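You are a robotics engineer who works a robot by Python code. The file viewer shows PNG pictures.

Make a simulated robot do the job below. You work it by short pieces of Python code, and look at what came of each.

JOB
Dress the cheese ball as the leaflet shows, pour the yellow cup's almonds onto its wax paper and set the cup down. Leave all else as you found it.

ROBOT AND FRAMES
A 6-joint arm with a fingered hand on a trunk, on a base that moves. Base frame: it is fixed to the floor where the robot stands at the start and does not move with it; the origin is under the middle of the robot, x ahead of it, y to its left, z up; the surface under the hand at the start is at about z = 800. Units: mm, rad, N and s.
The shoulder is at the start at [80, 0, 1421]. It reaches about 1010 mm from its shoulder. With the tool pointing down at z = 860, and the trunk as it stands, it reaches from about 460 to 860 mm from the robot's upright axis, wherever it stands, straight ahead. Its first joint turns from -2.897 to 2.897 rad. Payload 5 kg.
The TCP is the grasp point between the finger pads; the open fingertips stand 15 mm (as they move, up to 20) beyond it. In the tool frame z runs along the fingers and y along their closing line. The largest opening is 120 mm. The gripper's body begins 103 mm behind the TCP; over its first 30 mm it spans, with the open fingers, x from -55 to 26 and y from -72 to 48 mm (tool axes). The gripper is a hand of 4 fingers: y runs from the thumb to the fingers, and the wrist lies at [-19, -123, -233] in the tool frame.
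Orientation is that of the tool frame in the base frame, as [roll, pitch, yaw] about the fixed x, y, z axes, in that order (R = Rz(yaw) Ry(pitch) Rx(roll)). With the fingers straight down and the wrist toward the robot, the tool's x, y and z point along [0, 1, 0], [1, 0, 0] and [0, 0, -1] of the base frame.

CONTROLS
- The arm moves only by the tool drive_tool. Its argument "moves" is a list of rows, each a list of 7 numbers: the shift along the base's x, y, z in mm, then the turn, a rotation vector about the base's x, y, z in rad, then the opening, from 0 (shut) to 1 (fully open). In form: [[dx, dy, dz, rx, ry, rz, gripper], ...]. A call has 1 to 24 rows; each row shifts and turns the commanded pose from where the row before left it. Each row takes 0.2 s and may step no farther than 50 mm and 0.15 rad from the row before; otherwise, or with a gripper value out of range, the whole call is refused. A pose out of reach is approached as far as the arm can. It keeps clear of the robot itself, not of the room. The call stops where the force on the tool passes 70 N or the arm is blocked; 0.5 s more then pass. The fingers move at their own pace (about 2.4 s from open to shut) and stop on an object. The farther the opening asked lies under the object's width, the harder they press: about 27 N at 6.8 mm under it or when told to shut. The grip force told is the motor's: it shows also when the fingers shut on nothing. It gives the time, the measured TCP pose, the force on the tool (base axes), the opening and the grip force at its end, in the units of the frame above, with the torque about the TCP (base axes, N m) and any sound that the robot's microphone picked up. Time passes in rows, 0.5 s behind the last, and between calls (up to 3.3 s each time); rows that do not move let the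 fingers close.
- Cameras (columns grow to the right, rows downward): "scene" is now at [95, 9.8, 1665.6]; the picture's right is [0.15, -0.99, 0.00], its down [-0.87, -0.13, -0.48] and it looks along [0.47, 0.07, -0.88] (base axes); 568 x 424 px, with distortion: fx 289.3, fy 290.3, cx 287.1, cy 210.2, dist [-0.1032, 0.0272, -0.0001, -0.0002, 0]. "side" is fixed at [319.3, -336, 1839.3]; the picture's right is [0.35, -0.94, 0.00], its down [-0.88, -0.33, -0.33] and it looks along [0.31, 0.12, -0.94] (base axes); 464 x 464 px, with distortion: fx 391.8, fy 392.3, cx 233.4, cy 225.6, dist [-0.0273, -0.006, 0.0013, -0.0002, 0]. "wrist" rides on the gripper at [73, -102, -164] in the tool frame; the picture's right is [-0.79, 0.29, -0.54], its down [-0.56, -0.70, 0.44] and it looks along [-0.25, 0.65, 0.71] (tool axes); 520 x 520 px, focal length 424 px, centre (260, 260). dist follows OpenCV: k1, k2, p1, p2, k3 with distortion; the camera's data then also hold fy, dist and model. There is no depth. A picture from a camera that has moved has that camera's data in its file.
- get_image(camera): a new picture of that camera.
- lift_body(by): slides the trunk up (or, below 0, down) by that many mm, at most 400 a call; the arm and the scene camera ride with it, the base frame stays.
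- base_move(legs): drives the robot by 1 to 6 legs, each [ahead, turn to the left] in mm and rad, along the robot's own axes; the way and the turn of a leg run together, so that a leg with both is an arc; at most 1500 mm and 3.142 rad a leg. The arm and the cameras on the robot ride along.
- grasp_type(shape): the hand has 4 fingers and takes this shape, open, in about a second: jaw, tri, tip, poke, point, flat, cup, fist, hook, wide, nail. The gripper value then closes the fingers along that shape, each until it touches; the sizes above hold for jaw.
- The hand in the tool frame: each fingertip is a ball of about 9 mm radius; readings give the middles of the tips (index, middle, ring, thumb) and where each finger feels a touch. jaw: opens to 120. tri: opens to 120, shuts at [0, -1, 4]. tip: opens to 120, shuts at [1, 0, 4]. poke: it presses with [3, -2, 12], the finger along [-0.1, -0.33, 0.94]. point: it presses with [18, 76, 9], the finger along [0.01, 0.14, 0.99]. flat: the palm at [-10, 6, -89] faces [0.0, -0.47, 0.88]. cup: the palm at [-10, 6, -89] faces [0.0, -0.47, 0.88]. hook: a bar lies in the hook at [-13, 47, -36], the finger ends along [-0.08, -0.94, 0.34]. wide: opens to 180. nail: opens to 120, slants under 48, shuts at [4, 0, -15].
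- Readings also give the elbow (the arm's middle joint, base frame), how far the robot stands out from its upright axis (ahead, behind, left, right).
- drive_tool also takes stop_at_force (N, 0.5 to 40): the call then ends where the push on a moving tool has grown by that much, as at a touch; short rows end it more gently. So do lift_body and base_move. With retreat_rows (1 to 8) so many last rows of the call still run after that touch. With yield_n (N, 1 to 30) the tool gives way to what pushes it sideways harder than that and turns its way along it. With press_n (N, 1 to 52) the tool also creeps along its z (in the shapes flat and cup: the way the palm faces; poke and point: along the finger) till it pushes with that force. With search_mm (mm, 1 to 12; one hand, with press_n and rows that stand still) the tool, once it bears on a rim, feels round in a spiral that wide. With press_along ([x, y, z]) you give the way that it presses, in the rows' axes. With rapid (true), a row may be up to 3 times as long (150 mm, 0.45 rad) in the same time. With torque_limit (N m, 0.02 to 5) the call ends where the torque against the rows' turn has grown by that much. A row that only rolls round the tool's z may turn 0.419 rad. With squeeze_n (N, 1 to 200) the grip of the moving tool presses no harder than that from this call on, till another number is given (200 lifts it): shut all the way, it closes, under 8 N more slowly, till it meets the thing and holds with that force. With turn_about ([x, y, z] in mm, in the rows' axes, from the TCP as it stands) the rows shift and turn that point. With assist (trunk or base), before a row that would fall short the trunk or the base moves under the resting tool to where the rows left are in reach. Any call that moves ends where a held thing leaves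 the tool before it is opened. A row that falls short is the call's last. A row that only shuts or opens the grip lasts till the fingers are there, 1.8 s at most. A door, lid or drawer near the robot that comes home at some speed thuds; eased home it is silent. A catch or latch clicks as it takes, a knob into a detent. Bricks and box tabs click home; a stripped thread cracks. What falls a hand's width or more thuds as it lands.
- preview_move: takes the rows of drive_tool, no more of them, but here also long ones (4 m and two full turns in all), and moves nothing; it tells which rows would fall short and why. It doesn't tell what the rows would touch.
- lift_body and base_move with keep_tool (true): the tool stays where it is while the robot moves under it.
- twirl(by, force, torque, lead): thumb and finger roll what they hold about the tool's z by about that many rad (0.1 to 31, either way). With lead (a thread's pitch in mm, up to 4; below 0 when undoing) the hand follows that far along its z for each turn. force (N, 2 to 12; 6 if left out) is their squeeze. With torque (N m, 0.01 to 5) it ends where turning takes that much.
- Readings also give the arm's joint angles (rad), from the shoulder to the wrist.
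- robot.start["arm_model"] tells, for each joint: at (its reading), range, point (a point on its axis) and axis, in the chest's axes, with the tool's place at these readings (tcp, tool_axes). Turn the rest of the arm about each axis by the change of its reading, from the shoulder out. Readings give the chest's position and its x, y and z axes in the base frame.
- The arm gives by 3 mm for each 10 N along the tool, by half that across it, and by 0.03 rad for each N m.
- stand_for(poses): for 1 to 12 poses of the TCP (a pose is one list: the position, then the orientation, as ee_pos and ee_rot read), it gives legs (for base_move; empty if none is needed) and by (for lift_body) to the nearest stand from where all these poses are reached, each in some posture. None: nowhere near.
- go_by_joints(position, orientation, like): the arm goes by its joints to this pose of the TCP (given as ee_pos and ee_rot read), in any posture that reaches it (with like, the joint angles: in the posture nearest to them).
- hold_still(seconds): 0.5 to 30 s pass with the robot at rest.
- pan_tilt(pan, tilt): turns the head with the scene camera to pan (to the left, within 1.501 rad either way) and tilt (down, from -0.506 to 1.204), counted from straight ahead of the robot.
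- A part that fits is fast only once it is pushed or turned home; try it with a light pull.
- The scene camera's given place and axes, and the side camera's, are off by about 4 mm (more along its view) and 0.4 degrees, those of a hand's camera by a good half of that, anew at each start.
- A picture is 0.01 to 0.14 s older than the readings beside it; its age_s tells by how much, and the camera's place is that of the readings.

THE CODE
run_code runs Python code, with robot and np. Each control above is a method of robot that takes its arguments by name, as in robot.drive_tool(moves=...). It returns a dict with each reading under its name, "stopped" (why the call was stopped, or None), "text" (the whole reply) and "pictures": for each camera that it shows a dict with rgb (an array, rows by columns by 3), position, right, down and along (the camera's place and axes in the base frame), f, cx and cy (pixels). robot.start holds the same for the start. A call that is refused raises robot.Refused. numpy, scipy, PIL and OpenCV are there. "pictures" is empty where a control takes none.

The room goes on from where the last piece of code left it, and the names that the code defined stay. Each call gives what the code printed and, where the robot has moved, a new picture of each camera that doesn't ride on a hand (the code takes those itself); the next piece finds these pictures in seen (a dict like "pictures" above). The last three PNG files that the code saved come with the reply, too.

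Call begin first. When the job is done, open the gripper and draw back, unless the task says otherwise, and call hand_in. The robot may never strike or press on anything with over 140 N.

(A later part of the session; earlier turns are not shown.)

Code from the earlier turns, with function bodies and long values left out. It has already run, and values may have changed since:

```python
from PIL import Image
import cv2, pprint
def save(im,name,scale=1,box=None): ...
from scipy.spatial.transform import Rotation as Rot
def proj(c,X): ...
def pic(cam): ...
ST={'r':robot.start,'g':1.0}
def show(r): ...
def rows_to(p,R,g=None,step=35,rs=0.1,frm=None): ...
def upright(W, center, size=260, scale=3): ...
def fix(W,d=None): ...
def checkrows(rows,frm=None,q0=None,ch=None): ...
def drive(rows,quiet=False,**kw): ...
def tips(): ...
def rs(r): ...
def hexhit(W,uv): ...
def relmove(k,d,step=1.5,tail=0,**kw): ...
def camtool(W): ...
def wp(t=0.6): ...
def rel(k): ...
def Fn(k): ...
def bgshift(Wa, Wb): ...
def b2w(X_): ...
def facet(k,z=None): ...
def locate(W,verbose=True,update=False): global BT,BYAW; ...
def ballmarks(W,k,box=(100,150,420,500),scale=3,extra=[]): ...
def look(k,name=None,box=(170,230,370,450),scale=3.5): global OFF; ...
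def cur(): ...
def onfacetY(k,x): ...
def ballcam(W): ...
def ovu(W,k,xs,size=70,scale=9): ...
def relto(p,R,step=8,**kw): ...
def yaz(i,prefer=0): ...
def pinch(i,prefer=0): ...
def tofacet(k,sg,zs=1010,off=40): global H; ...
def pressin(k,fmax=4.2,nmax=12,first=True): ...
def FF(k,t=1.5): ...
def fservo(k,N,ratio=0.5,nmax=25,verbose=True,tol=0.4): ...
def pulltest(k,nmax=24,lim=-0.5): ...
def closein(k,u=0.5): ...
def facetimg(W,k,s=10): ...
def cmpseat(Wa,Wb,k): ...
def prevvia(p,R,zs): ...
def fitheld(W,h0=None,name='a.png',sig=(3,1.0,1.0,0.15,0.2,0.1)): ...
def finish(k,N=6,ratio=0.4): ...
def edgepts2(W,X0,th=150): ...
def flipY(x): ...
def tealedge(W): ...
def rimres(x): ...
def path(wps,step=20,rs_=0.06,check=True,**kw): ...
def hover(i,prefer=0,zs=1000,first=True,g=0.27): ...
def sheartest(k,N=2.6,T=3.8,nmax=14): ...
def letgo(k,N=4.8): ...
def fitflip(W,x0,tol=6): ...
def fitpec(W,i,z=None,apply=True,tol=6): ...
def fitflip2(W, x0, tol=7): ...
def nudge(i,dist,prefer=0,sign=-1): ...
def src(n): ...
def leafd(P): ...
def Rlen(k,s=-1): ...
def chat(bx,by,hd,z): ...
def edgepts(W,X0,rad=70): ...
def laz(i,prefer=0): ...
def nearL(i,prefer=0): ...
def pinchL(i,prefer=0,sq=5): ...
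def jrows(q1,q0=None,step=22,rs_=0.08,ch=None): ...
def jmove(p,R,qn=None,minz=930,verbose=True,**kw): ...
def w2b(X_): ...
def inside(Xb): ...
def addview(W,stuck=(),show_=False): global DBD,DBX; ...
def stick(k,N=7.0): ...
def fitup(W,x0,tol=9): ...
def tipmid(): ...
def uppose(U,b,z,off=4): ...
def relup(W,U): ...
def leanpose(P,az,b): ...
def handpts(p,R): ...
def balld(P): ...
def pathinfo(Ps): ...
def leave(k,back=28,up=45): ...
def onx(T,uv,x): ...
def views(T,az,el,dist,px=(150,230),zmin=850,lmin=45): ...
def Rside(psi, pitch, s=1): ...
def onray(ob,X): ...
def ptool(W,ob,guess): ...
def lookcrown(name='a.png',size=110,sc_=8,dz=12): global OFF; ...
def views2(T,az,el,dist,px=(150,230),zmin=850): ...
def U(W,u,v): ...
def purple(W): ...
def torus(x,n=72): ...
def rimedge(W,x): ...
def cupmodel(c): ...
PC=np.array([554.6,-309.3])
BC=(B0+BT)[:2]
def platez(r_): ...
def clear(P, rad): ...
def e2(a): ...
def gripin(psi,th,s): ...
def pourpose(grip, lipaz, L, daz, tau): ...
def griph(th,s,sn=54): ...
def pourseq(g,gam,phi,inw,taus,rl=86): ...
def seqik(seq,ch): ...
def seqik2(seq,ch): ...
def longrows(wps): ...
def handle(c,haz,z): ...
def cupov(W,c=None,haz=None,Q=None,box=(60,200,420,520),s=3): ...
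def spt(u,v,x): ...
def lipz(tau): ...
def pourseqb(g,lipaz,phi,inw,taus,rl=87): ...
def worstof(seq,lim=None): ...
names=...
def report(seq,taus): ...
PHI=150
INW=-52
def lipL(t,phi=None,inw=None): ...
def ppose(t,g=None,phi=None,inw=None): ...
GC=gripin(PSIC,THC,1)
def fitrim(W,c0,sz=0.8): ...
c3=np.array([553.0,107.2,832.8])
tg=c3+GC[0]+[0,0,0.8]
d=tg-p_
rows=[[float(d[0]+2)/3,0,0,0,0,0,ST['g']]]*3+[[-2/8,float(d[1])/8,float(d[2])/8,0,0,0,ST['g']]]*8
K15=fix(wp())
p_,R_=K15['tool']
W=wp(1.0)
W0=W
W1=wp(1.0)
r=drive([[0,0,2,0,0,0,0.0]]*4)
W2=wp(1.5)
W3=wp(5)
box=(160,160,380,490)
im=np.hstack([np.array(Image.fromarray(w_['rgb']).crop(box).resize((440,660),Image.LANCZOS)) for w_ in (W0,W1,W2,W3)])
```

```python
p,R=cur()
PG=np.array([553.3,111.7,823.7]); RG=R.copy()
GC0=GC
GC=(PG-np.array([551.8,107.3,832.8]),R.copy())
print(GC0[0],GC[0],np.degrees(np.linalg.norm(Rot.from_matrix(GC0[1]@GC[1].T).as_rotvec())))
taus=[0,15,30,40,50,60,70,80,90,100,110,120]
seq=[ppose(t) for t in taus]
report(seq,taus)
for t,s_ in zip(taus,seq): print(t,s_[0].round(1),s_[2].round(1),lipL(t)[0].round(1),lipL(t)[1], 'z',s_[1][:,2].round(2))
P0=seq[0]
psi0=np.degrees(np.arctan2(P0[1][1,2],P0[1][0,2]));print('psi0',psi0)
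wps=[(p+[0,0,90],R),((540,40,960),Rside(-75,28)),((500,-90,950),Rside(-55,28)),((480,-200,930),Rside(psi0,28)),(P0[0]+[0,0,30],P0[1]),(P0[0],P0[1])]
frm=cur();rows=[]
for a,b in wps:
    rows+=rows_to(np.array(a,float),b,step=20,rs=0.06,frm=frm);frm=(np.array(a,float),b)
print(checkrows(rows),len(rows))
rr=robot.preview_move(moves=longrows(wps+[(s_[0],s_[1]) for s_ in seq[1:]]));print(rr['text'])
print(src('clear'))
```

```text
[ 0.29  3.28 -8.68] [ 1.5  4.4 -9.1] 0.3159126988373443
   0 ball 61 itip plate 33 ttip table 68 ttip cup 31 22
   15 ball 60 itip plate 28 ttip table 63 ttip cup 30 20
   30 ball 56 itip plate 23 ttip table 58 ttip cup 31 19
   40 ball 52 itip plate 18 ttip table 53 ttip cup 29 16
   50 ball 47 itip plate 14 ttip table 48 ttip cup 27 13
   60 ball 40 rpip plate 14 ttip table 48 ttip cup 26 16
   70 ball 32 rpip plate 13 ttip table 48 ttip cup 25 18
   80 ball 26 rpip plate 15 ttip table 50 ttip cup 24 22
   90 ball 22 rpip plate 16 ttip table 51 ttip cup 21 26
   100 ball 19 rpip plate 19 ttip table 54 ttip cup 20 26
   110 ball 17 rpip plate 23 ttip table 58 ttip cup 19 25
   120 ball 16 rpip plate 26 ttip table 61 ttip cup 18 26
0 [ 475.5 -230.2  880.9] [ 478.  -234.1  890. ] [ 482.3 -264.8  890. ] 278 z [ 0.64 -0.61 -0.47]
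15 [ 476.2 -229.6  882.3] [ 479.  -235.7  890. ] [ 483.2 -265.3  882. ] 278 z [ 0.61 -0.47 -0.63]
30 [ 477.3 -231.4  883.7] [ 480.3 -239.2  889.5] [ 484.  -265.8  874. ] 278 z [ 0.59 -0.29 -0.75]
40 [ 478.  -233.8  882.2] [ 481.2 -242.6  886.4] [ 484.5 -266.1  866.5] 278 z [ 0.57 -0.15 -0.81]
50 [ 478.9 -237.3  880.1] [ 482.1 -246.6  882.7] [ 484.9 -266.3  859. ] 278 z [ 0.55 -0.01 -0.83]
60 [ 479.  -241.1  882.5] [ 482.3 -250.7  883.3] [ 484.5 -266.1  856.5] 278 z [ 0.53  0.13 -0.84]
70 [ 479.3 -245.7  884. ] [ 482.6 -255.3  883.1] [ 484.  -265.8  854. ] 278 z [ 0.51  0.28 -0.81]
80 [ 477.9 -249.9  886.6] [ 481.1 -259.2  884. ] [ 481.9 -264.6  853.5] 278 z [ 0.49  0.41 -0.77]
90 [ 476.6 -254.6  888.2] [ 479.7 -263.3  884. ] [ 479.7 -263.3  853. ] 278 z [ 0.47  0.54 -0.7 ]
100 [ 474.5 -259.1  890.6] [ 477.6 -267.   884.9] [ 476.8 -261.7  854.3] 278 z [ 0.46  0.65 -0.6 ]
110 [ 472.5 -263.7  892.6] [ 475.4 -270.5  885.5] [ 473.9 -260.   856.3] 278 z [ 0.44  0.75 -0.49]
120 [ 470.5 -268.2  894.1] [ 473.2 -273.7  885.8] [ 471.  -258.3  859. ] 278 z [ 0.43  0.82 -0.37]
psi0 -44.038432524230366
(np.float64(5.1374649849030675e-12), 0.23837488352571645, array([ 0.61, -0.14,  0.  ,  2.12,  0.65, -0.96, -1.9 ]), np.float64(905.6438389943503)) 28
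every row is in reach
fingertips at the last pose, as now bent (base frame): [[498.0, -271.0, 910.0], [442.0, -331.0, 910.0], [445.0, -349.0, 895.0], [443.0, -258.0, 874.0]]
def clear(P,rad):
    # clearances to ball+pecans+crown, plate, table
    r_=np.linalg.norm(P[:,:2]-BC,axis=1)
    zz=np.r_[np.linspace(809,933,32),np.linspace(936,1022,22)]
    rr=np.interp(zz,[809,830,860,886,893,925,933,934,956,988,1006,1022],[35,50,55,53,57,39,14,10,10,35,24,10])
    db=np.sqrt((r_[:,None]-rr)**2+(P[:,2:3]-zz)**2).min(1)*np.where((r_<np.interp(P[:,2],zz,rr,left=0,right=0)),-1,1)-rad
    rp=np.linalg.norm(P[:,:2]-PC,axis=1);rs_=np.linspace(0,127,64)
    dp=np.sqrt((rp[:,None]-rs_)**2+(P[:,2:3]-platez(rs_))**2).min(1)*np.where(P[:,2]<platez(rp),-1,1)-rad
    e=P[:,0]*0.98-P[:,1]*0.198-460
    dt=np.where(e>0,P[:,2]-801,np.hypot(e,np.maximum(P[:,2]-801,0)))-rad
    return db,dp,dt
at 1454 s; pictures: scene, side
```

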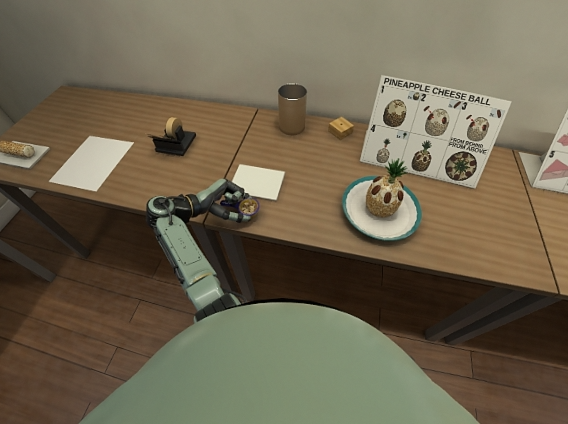

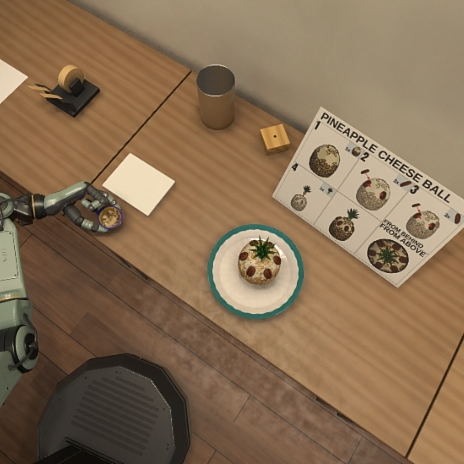

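```python
print(sorted(set(names)))
r=path([(p+[0,0,20],R)],step=5)
r=path([(p+[0,0,90],R)],step=12)
W4=wp(0.6); print(ST['r']['touch'],ST['r']['mean force'])
r=path(wps[1:5],step=14,rs_=0.04)
W5=wp(1.0); show(ST['r'])
box=(160,160,380,490)
im=np.hstack([np.array(Image.fromarray(w_['rgb']).crop(box).resize((440,660),Image.LANCZOS)) for w_ in (W3,W4,W5)])
Image.fromarray(im).save('w2.png')
save(W5,'w.png',2)
S=pic('side');save(S,'s.png',5,(130,190,330,350))
```

```text
['cam', 'idip', 'imcp', 'ipip', 'iprox', 'itip', 'mdip', 'mpip', 'p1', 'p2', 'p3', 'p4', 'rdip', 'rmcp', 'rpip', 'stalk', 'tIP', 'tMCP', 'tbase', 'ttip', 'w2', 'wring', 'wrist']
[[-0.8, 26.2, 4.9], None, None, [-0.1, -27.5, 2.4]] [0.08, 0.36, -0.5]
pos [474.9, -231.0, 910.8] rot [3.139, 1.083, 2.37] F [0.2, -0.7, -0.7] M [0.0, 0.0, 0.0] open 46.8 gf 12.0 q [0.614, -0.112, 0.0, 2.19, 0.611, -1.044, -1.831] stop None
    {'mean force': [-0.14, -0.11, -0.51], 'touch': [[-1.3, 26.1, 5.0], None, None, [-0.9, -28.8, 1.6]]}
at 1465 s; pictures: scene, side, w2.png, w.png, s.png
```

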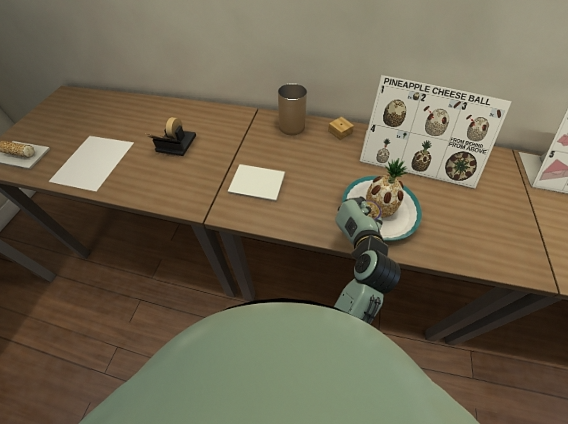

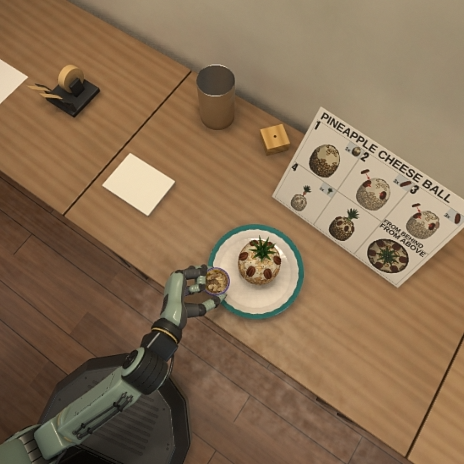

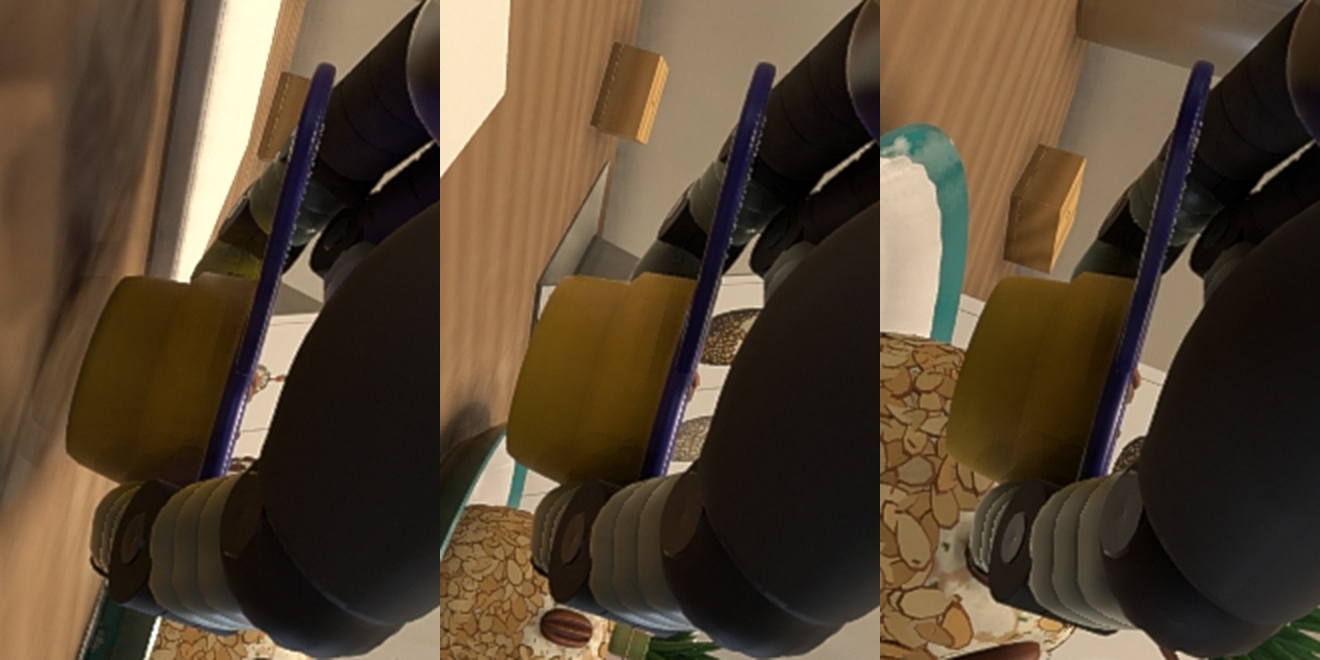

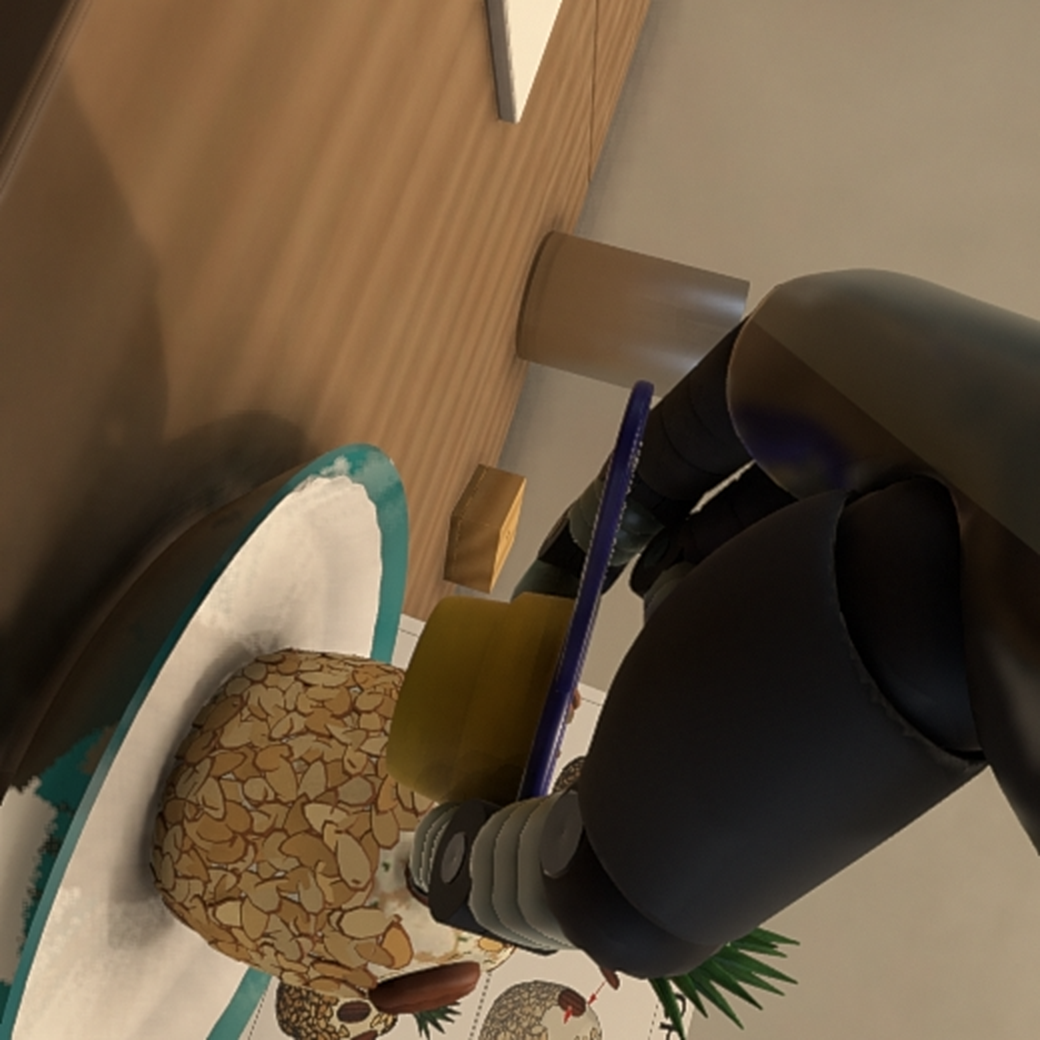

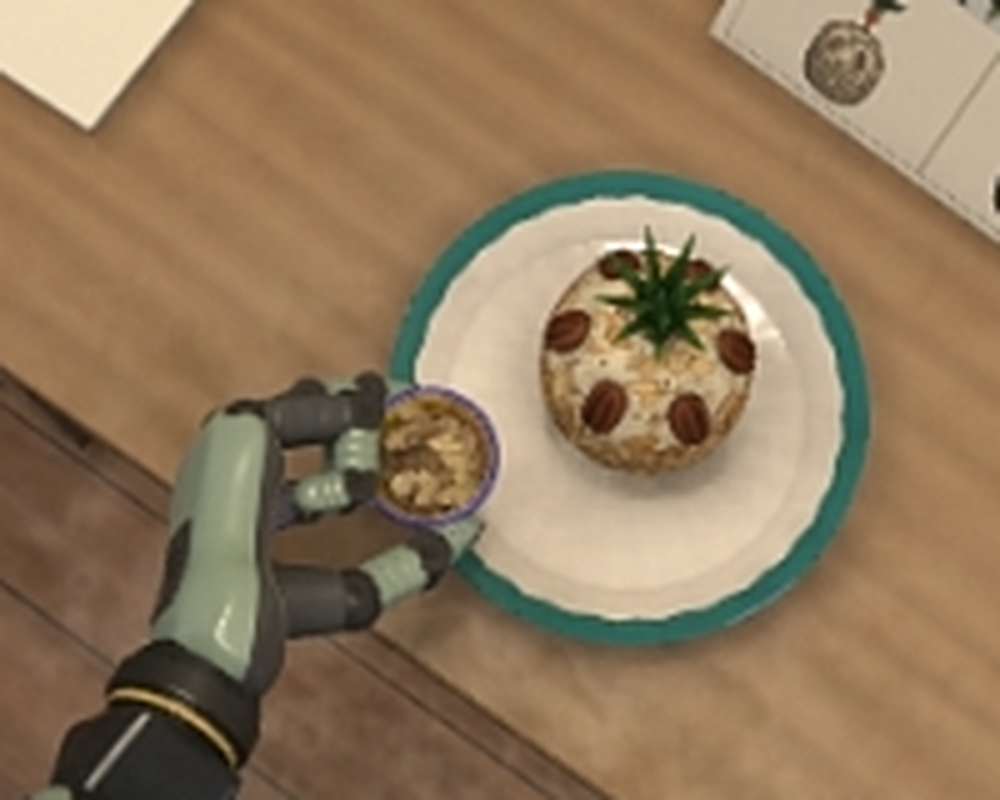

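```python
r=path([(P0[0],P0[1])],step=8,stop_at_force=3)
W=wp(0.8);show(ST['r'])
def circ(c,r,z,n=90):
    a=np.linspace(0,2*np.pi,n);return np.c_[c[0]+r*np.cos(a),c[1]+r*np.sin(a),np.full(n,z)]
def over(W,curves,s=2,box=None):
    box=box or (0,0,W['rgb'].shape[1],W['rgb'].shape[0])
    im=np.array(Image.fromarray(W['rgb']).crop(box).resize(((box[2]-box[0])*s,(box[3]-box[1])*s),Image.LANCZOS))
    for C_,col in curves:
        d_=(C_-np.array(W['position']))@np.array(W['along'])
        C_=C_[d_>20]
        if len(C_)<2: continue
        for u in np.round((proj(W,C_)-box[:2]+0.5)*s-0.5).astype(int):
            cv2.circle(im,(int(u[0]),int(u[1])),1,col,-1)
    return im
def cupnow():
    p,R=cur();Q=R@GC[1].T;return p-Q@GC[0],Q
def curves():
    c,Q=cupnow()
    return [(circ(PC,125,835,200),(255,0,0)),(circ(PC,92,808,150),(0,0,255)),(c+circ((0,0),33,0,60)@Q.T,(0,255,0)),(circ(BC,55,860,80),(255,255,0))]
Image.fromarray(over(W,curves())).save('w.png')
S=pic('side');Image.fromarray(over(S,curves(),5,(150,200,330,340))).save('s.png')
```

```text
pos [476.3, -230.8, 880.7] rot [3.139, 1.083, 2.37] F [0.5, 0.4, 0.3] M [0.02, -0.02, -0.01] open 46.8 gf 12.2 q [0.611, -0.136, 0.0, 2.121, 0.644, -0.965, -1.894] stop None
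    {'mean force': [-0.26, 0.01, -0.51], 'touch': [[-0.8, 26.2, 5.7], None, None, [-1.2, -28.5, 1.9]]}
at 1467 s; pictures: scene, side, w.png, s.png
```

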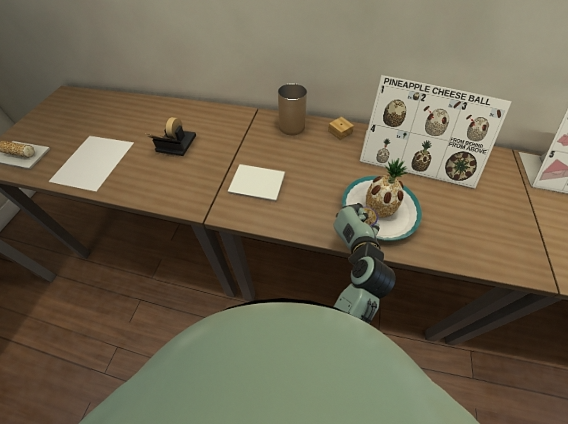

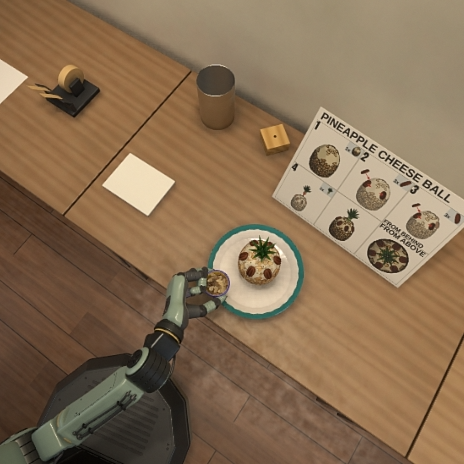

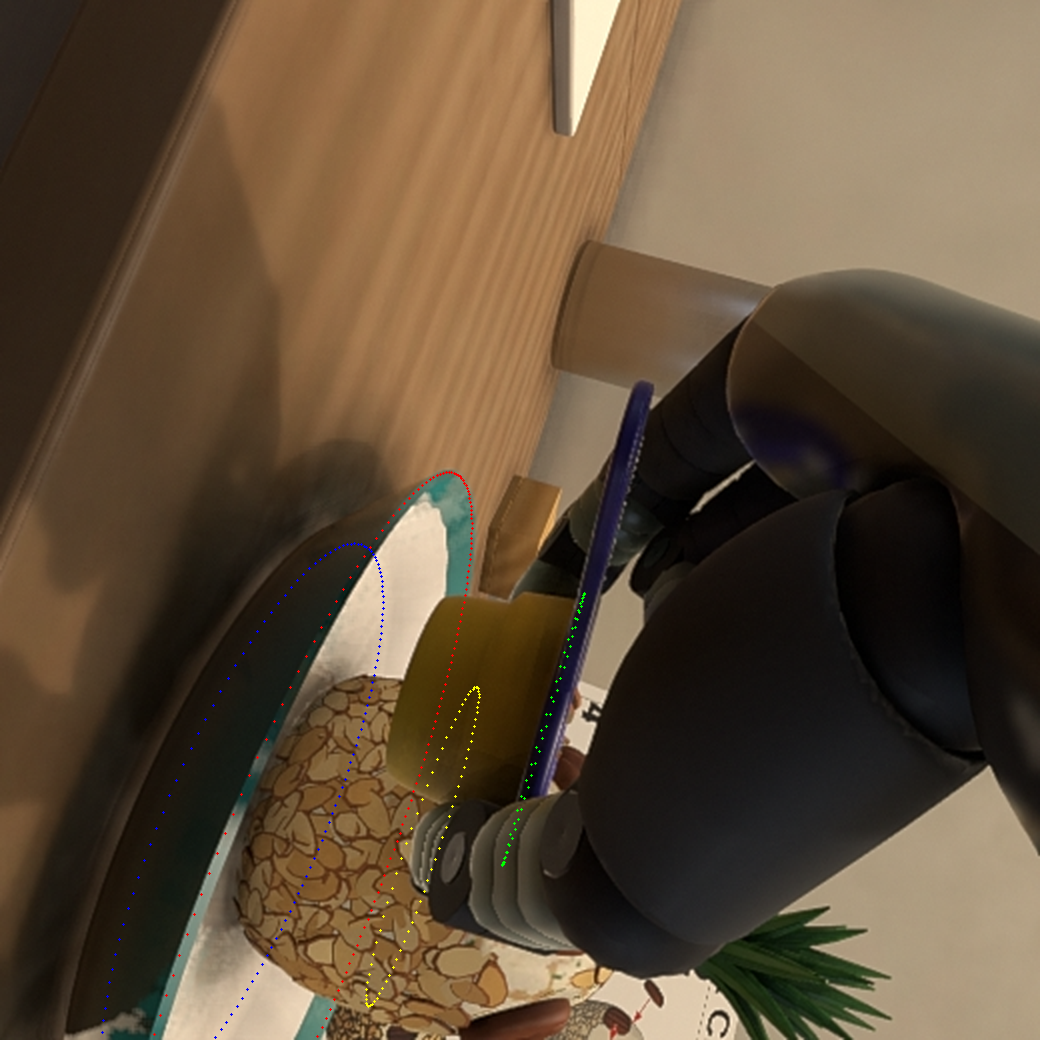

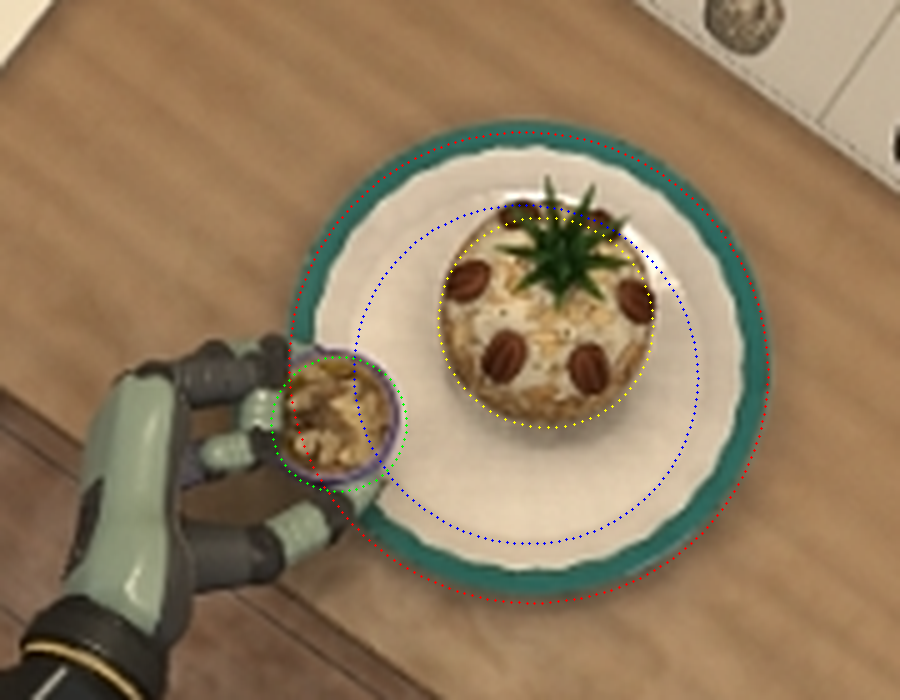

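```python
def lipL(t,phi=None,inw=None):
    phi=PHI if phi is None else phi;daz=phi+180+(INW if inw is None else inw)
    r_=np.interp(t,[0,30,50,70,90,105,120],[79,76,75,77,84,90,96]);z_=np.interp(t,[0,30,50,70,90,105,120],[888,868,856,852,852,855,859])
    return np.r_[PC+r_*e2(phi)[:2]-3*e2(daz)[:2],z_],daz
taus=[0,10,20,30,40,50,60,70,80,90,100,110,120]
seq=[ppose(t) for t in taus];report(seq,taus)
def tilt(t0,t1,dt=1.5,**kw):
    n=max(1,int(np.ceil(abs(t1-t0)/dt)))
    ts=np.linspace(t0,t1,n+1)[1:]
    return path([ppose(t)[:2] for t in ts],step=10,rs_=0.06,**kw)
def look(tag=''):
    W=wp(0.8);r=ST['r'];print(tag,r['ee_pos'],r['mean force'],r.get('touch'),r.get('heard'))
    S=pic('side');C=pic('scene')
    a=np.array(Image.fromarray(S['rgb']).crop((170,210,320,340)).resize((900,780),Image.LANCZOS))
    b=np.array(Image.fromarray(W['rgb']).resize((780,780),Image.LANCZOS))
    Image.fromarray(np.hstack([a,b])).save(f'l{tag}.png')
    return W,S,C
r=path([ppose(0)[:2]],step=3,stop_at_force=3)
r=tilt(0,20,2.5,stop_at_force=3);print(r['stopped'],r.get('heard'))
look('20')
r=tilt(20,35,1.5,stop_at_force=3);print(r['stopped'],r.get('heard'))
look('35');
```

```text
0 ball 58 itip plate 32 ttip table 66 ttip cup 27 20
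   10 ball 57 itip plate 27 ttip table 61 ttip cup 27 19
   20 ball 55 itip plate 23 ttip table 57 ttip cup 27 17
   30 ball 52 itip plate 19 ttip table 52 ttip cup 26 15
   40 ball 48 itip plate 15 ttip table 49 ttip cup 24 14
   50 ball 42 itip plate 12 ttip table 45 ttip cup 22 13
   60 ball 35 rpip plate 12 ttip table 46 ttip cup 22 16
   70 ball 27 rpip plate 13 ttip table 46 ttip cup 21 18
   80 ball 23 rpip plate 14 ttip table 48 ttip cup 21 22
   90 ball 20 rpip plate 16 ttip table 50 ttip cup 19 26
   100 ball 18 rpip plate 19 ttip table 54 ttip cup 18 26
   110 ball 16 rpip plate 23 ttip table 58 ttip cup 18 26
   120 ball 16 rpip plate 26 ttip table 61 ttip cup 18 26
None None
20 [480.5, -233.3, 877.6] [-0.22, 0.17, -0.42] [[-0.6, 27.0, 4.6], None, None, [-1.5, -28.0, 2.1]] None
None None
35 [480.8, -235.4, 879.0] [0.2, -0.09, -0.35] [[-1.1, 26.2, 5.2], None, None, [-0.6, -27.4, 1.7]] None
at 1474 s; pictures: scene, side, l20.png, l35.png
```

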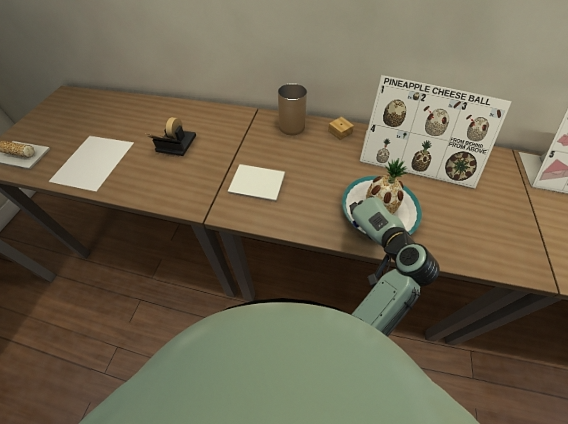

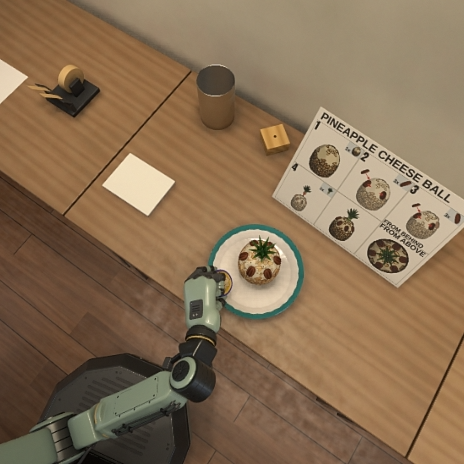

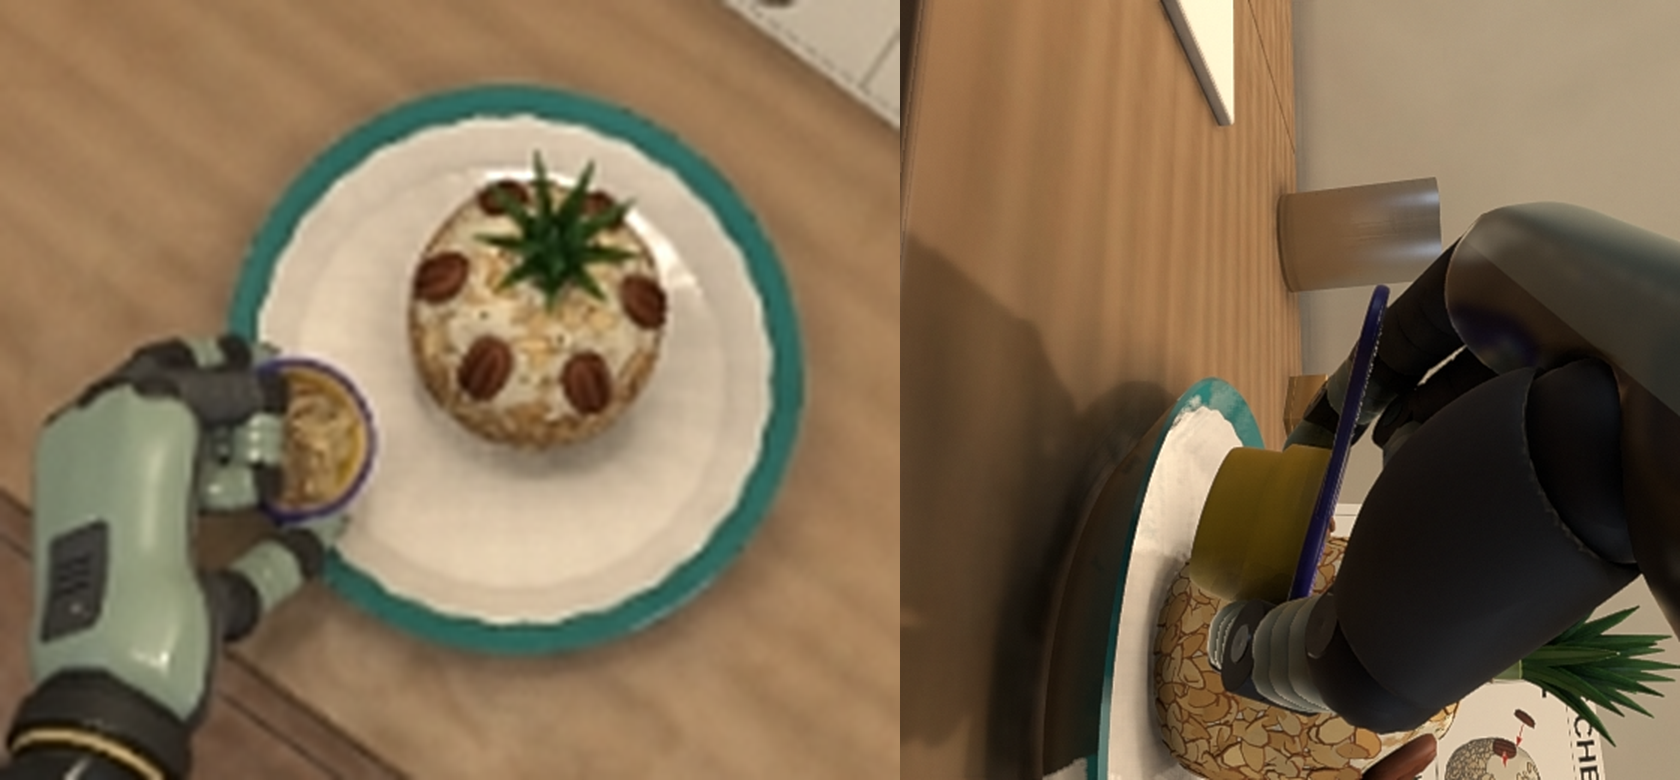

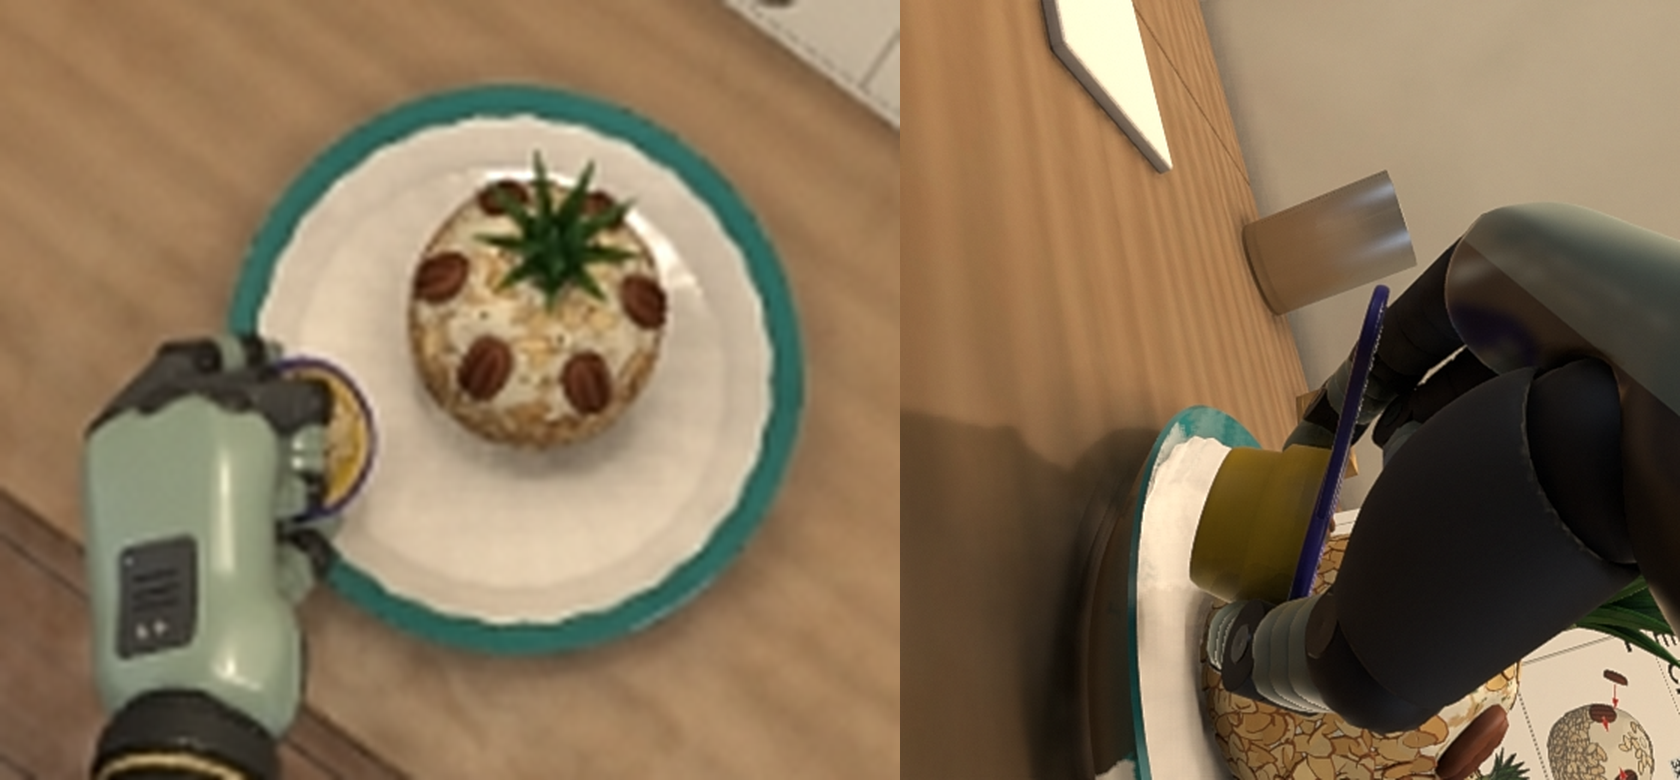

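```python
r=tilt(35,48,1.0,stop_at_force=3);print(r['stopped'],r.get('heard'))
look('48')
r=tilt(48,58,0.8,stop_at_force=3);print(r['stopped'],r.get('heard'))
look('58');
```

```text
None None
48 [482.9, -238.3, 876.5] [-0.03, 0.2, -0.59] [[-0.5, 25.9, 4.9], None, None, [-1.5, -28.3, 1.9]] None
None None
58 [484.4, -243.3, 879.3] [0.09, -0.03, -0.12] [[-0.7, 26.3, 4.3], None, None, [0.5, -28.5, 2.7]] None
at 1482 s; pictures: scene, side, l48.png, l58.png
```

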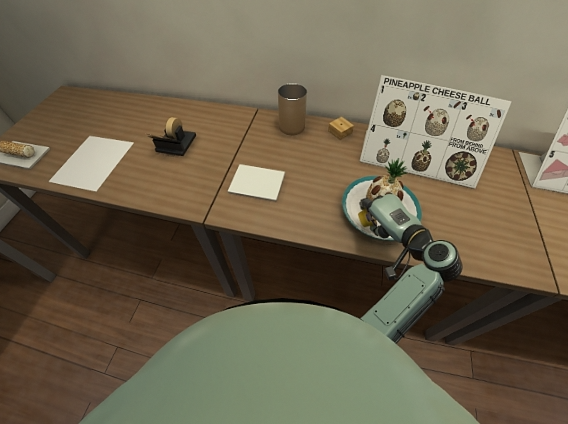

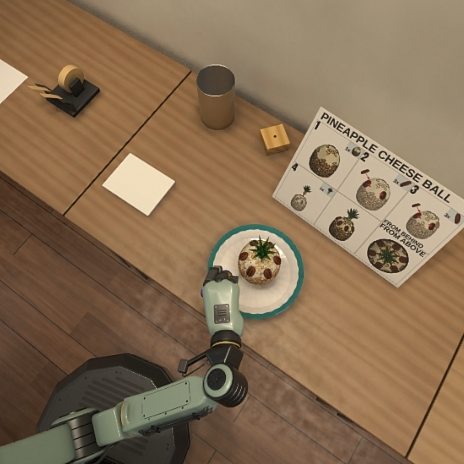

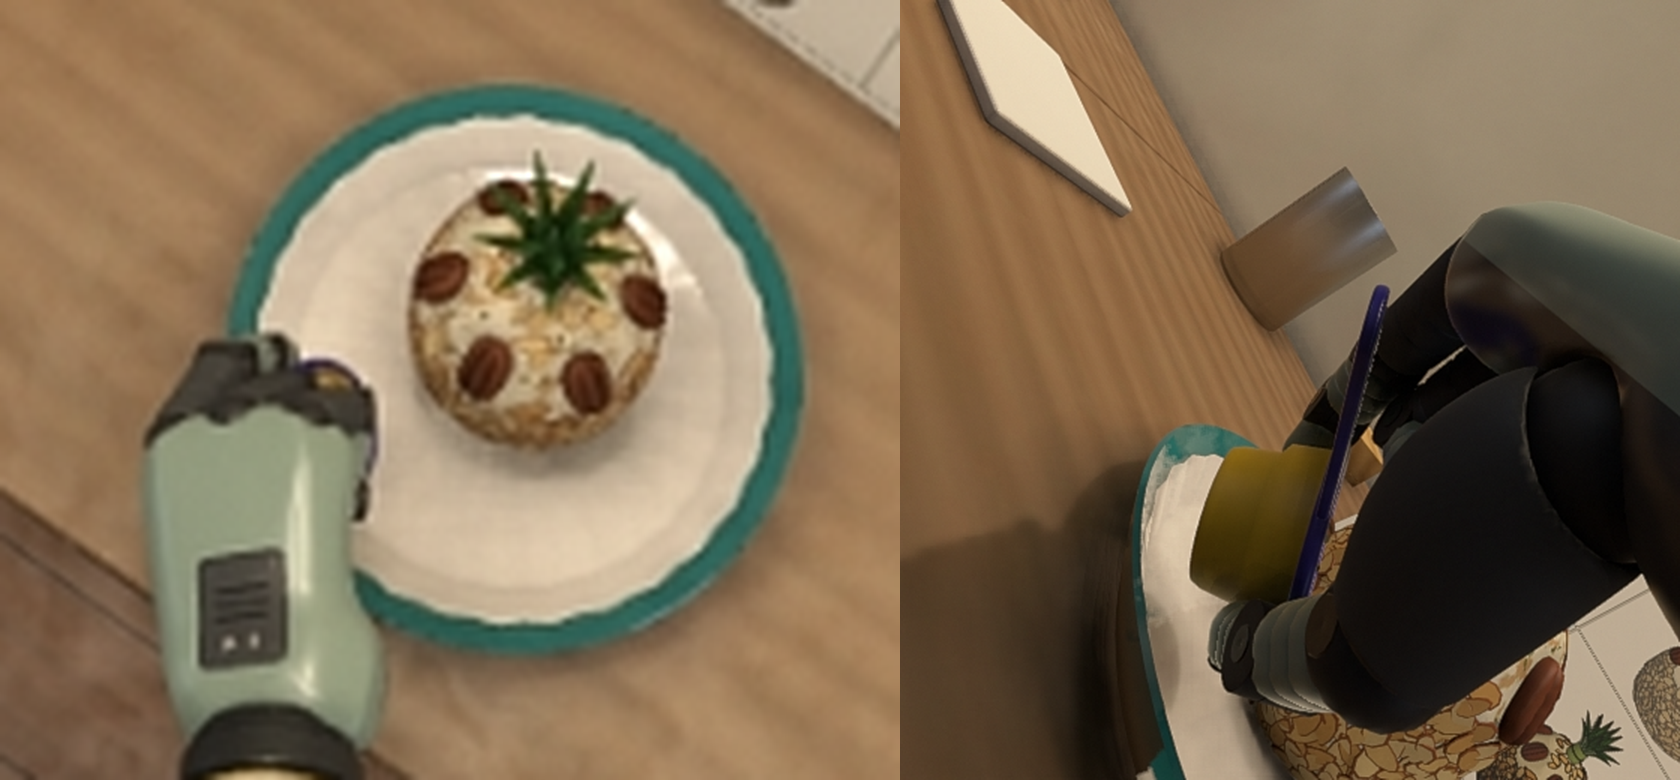

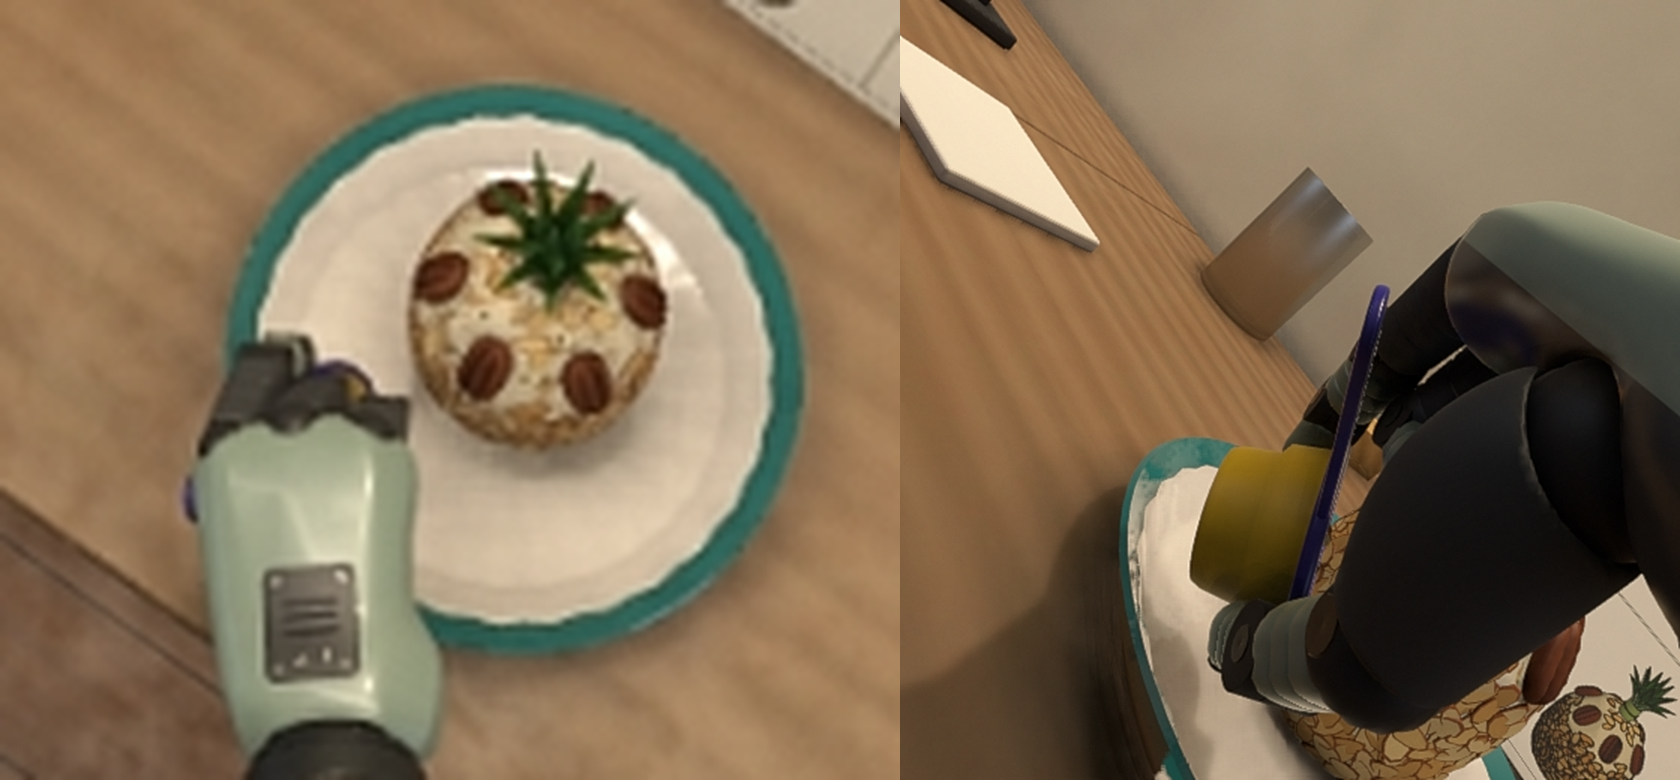

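```python
r=tilt(58,68,0.8,stop_at_force=3);print(r['stopped'],r.get('heard'))
look('68')
r=tilt(68,78,0.8,stop_at_force=3);print(r['stopped'],r.get('heard'))
look('78');
```

```text
None None
68 [481.9, -246.1, 880.9] [0.34, 0.0, -0.32] [[-0.9, 27.0, 5.2], None, None, [-1.3, -27.8, 2.4]] None
None None
78 [481.7, -251.8, 885.7] [-0.12, -0.04, -0.56] [[0.0, 26.1, 5.1], None, None, [-0.3, -28.3, 1.4]] None
at 1491 s; pictures: scene, side, l68.png, l78.png
```

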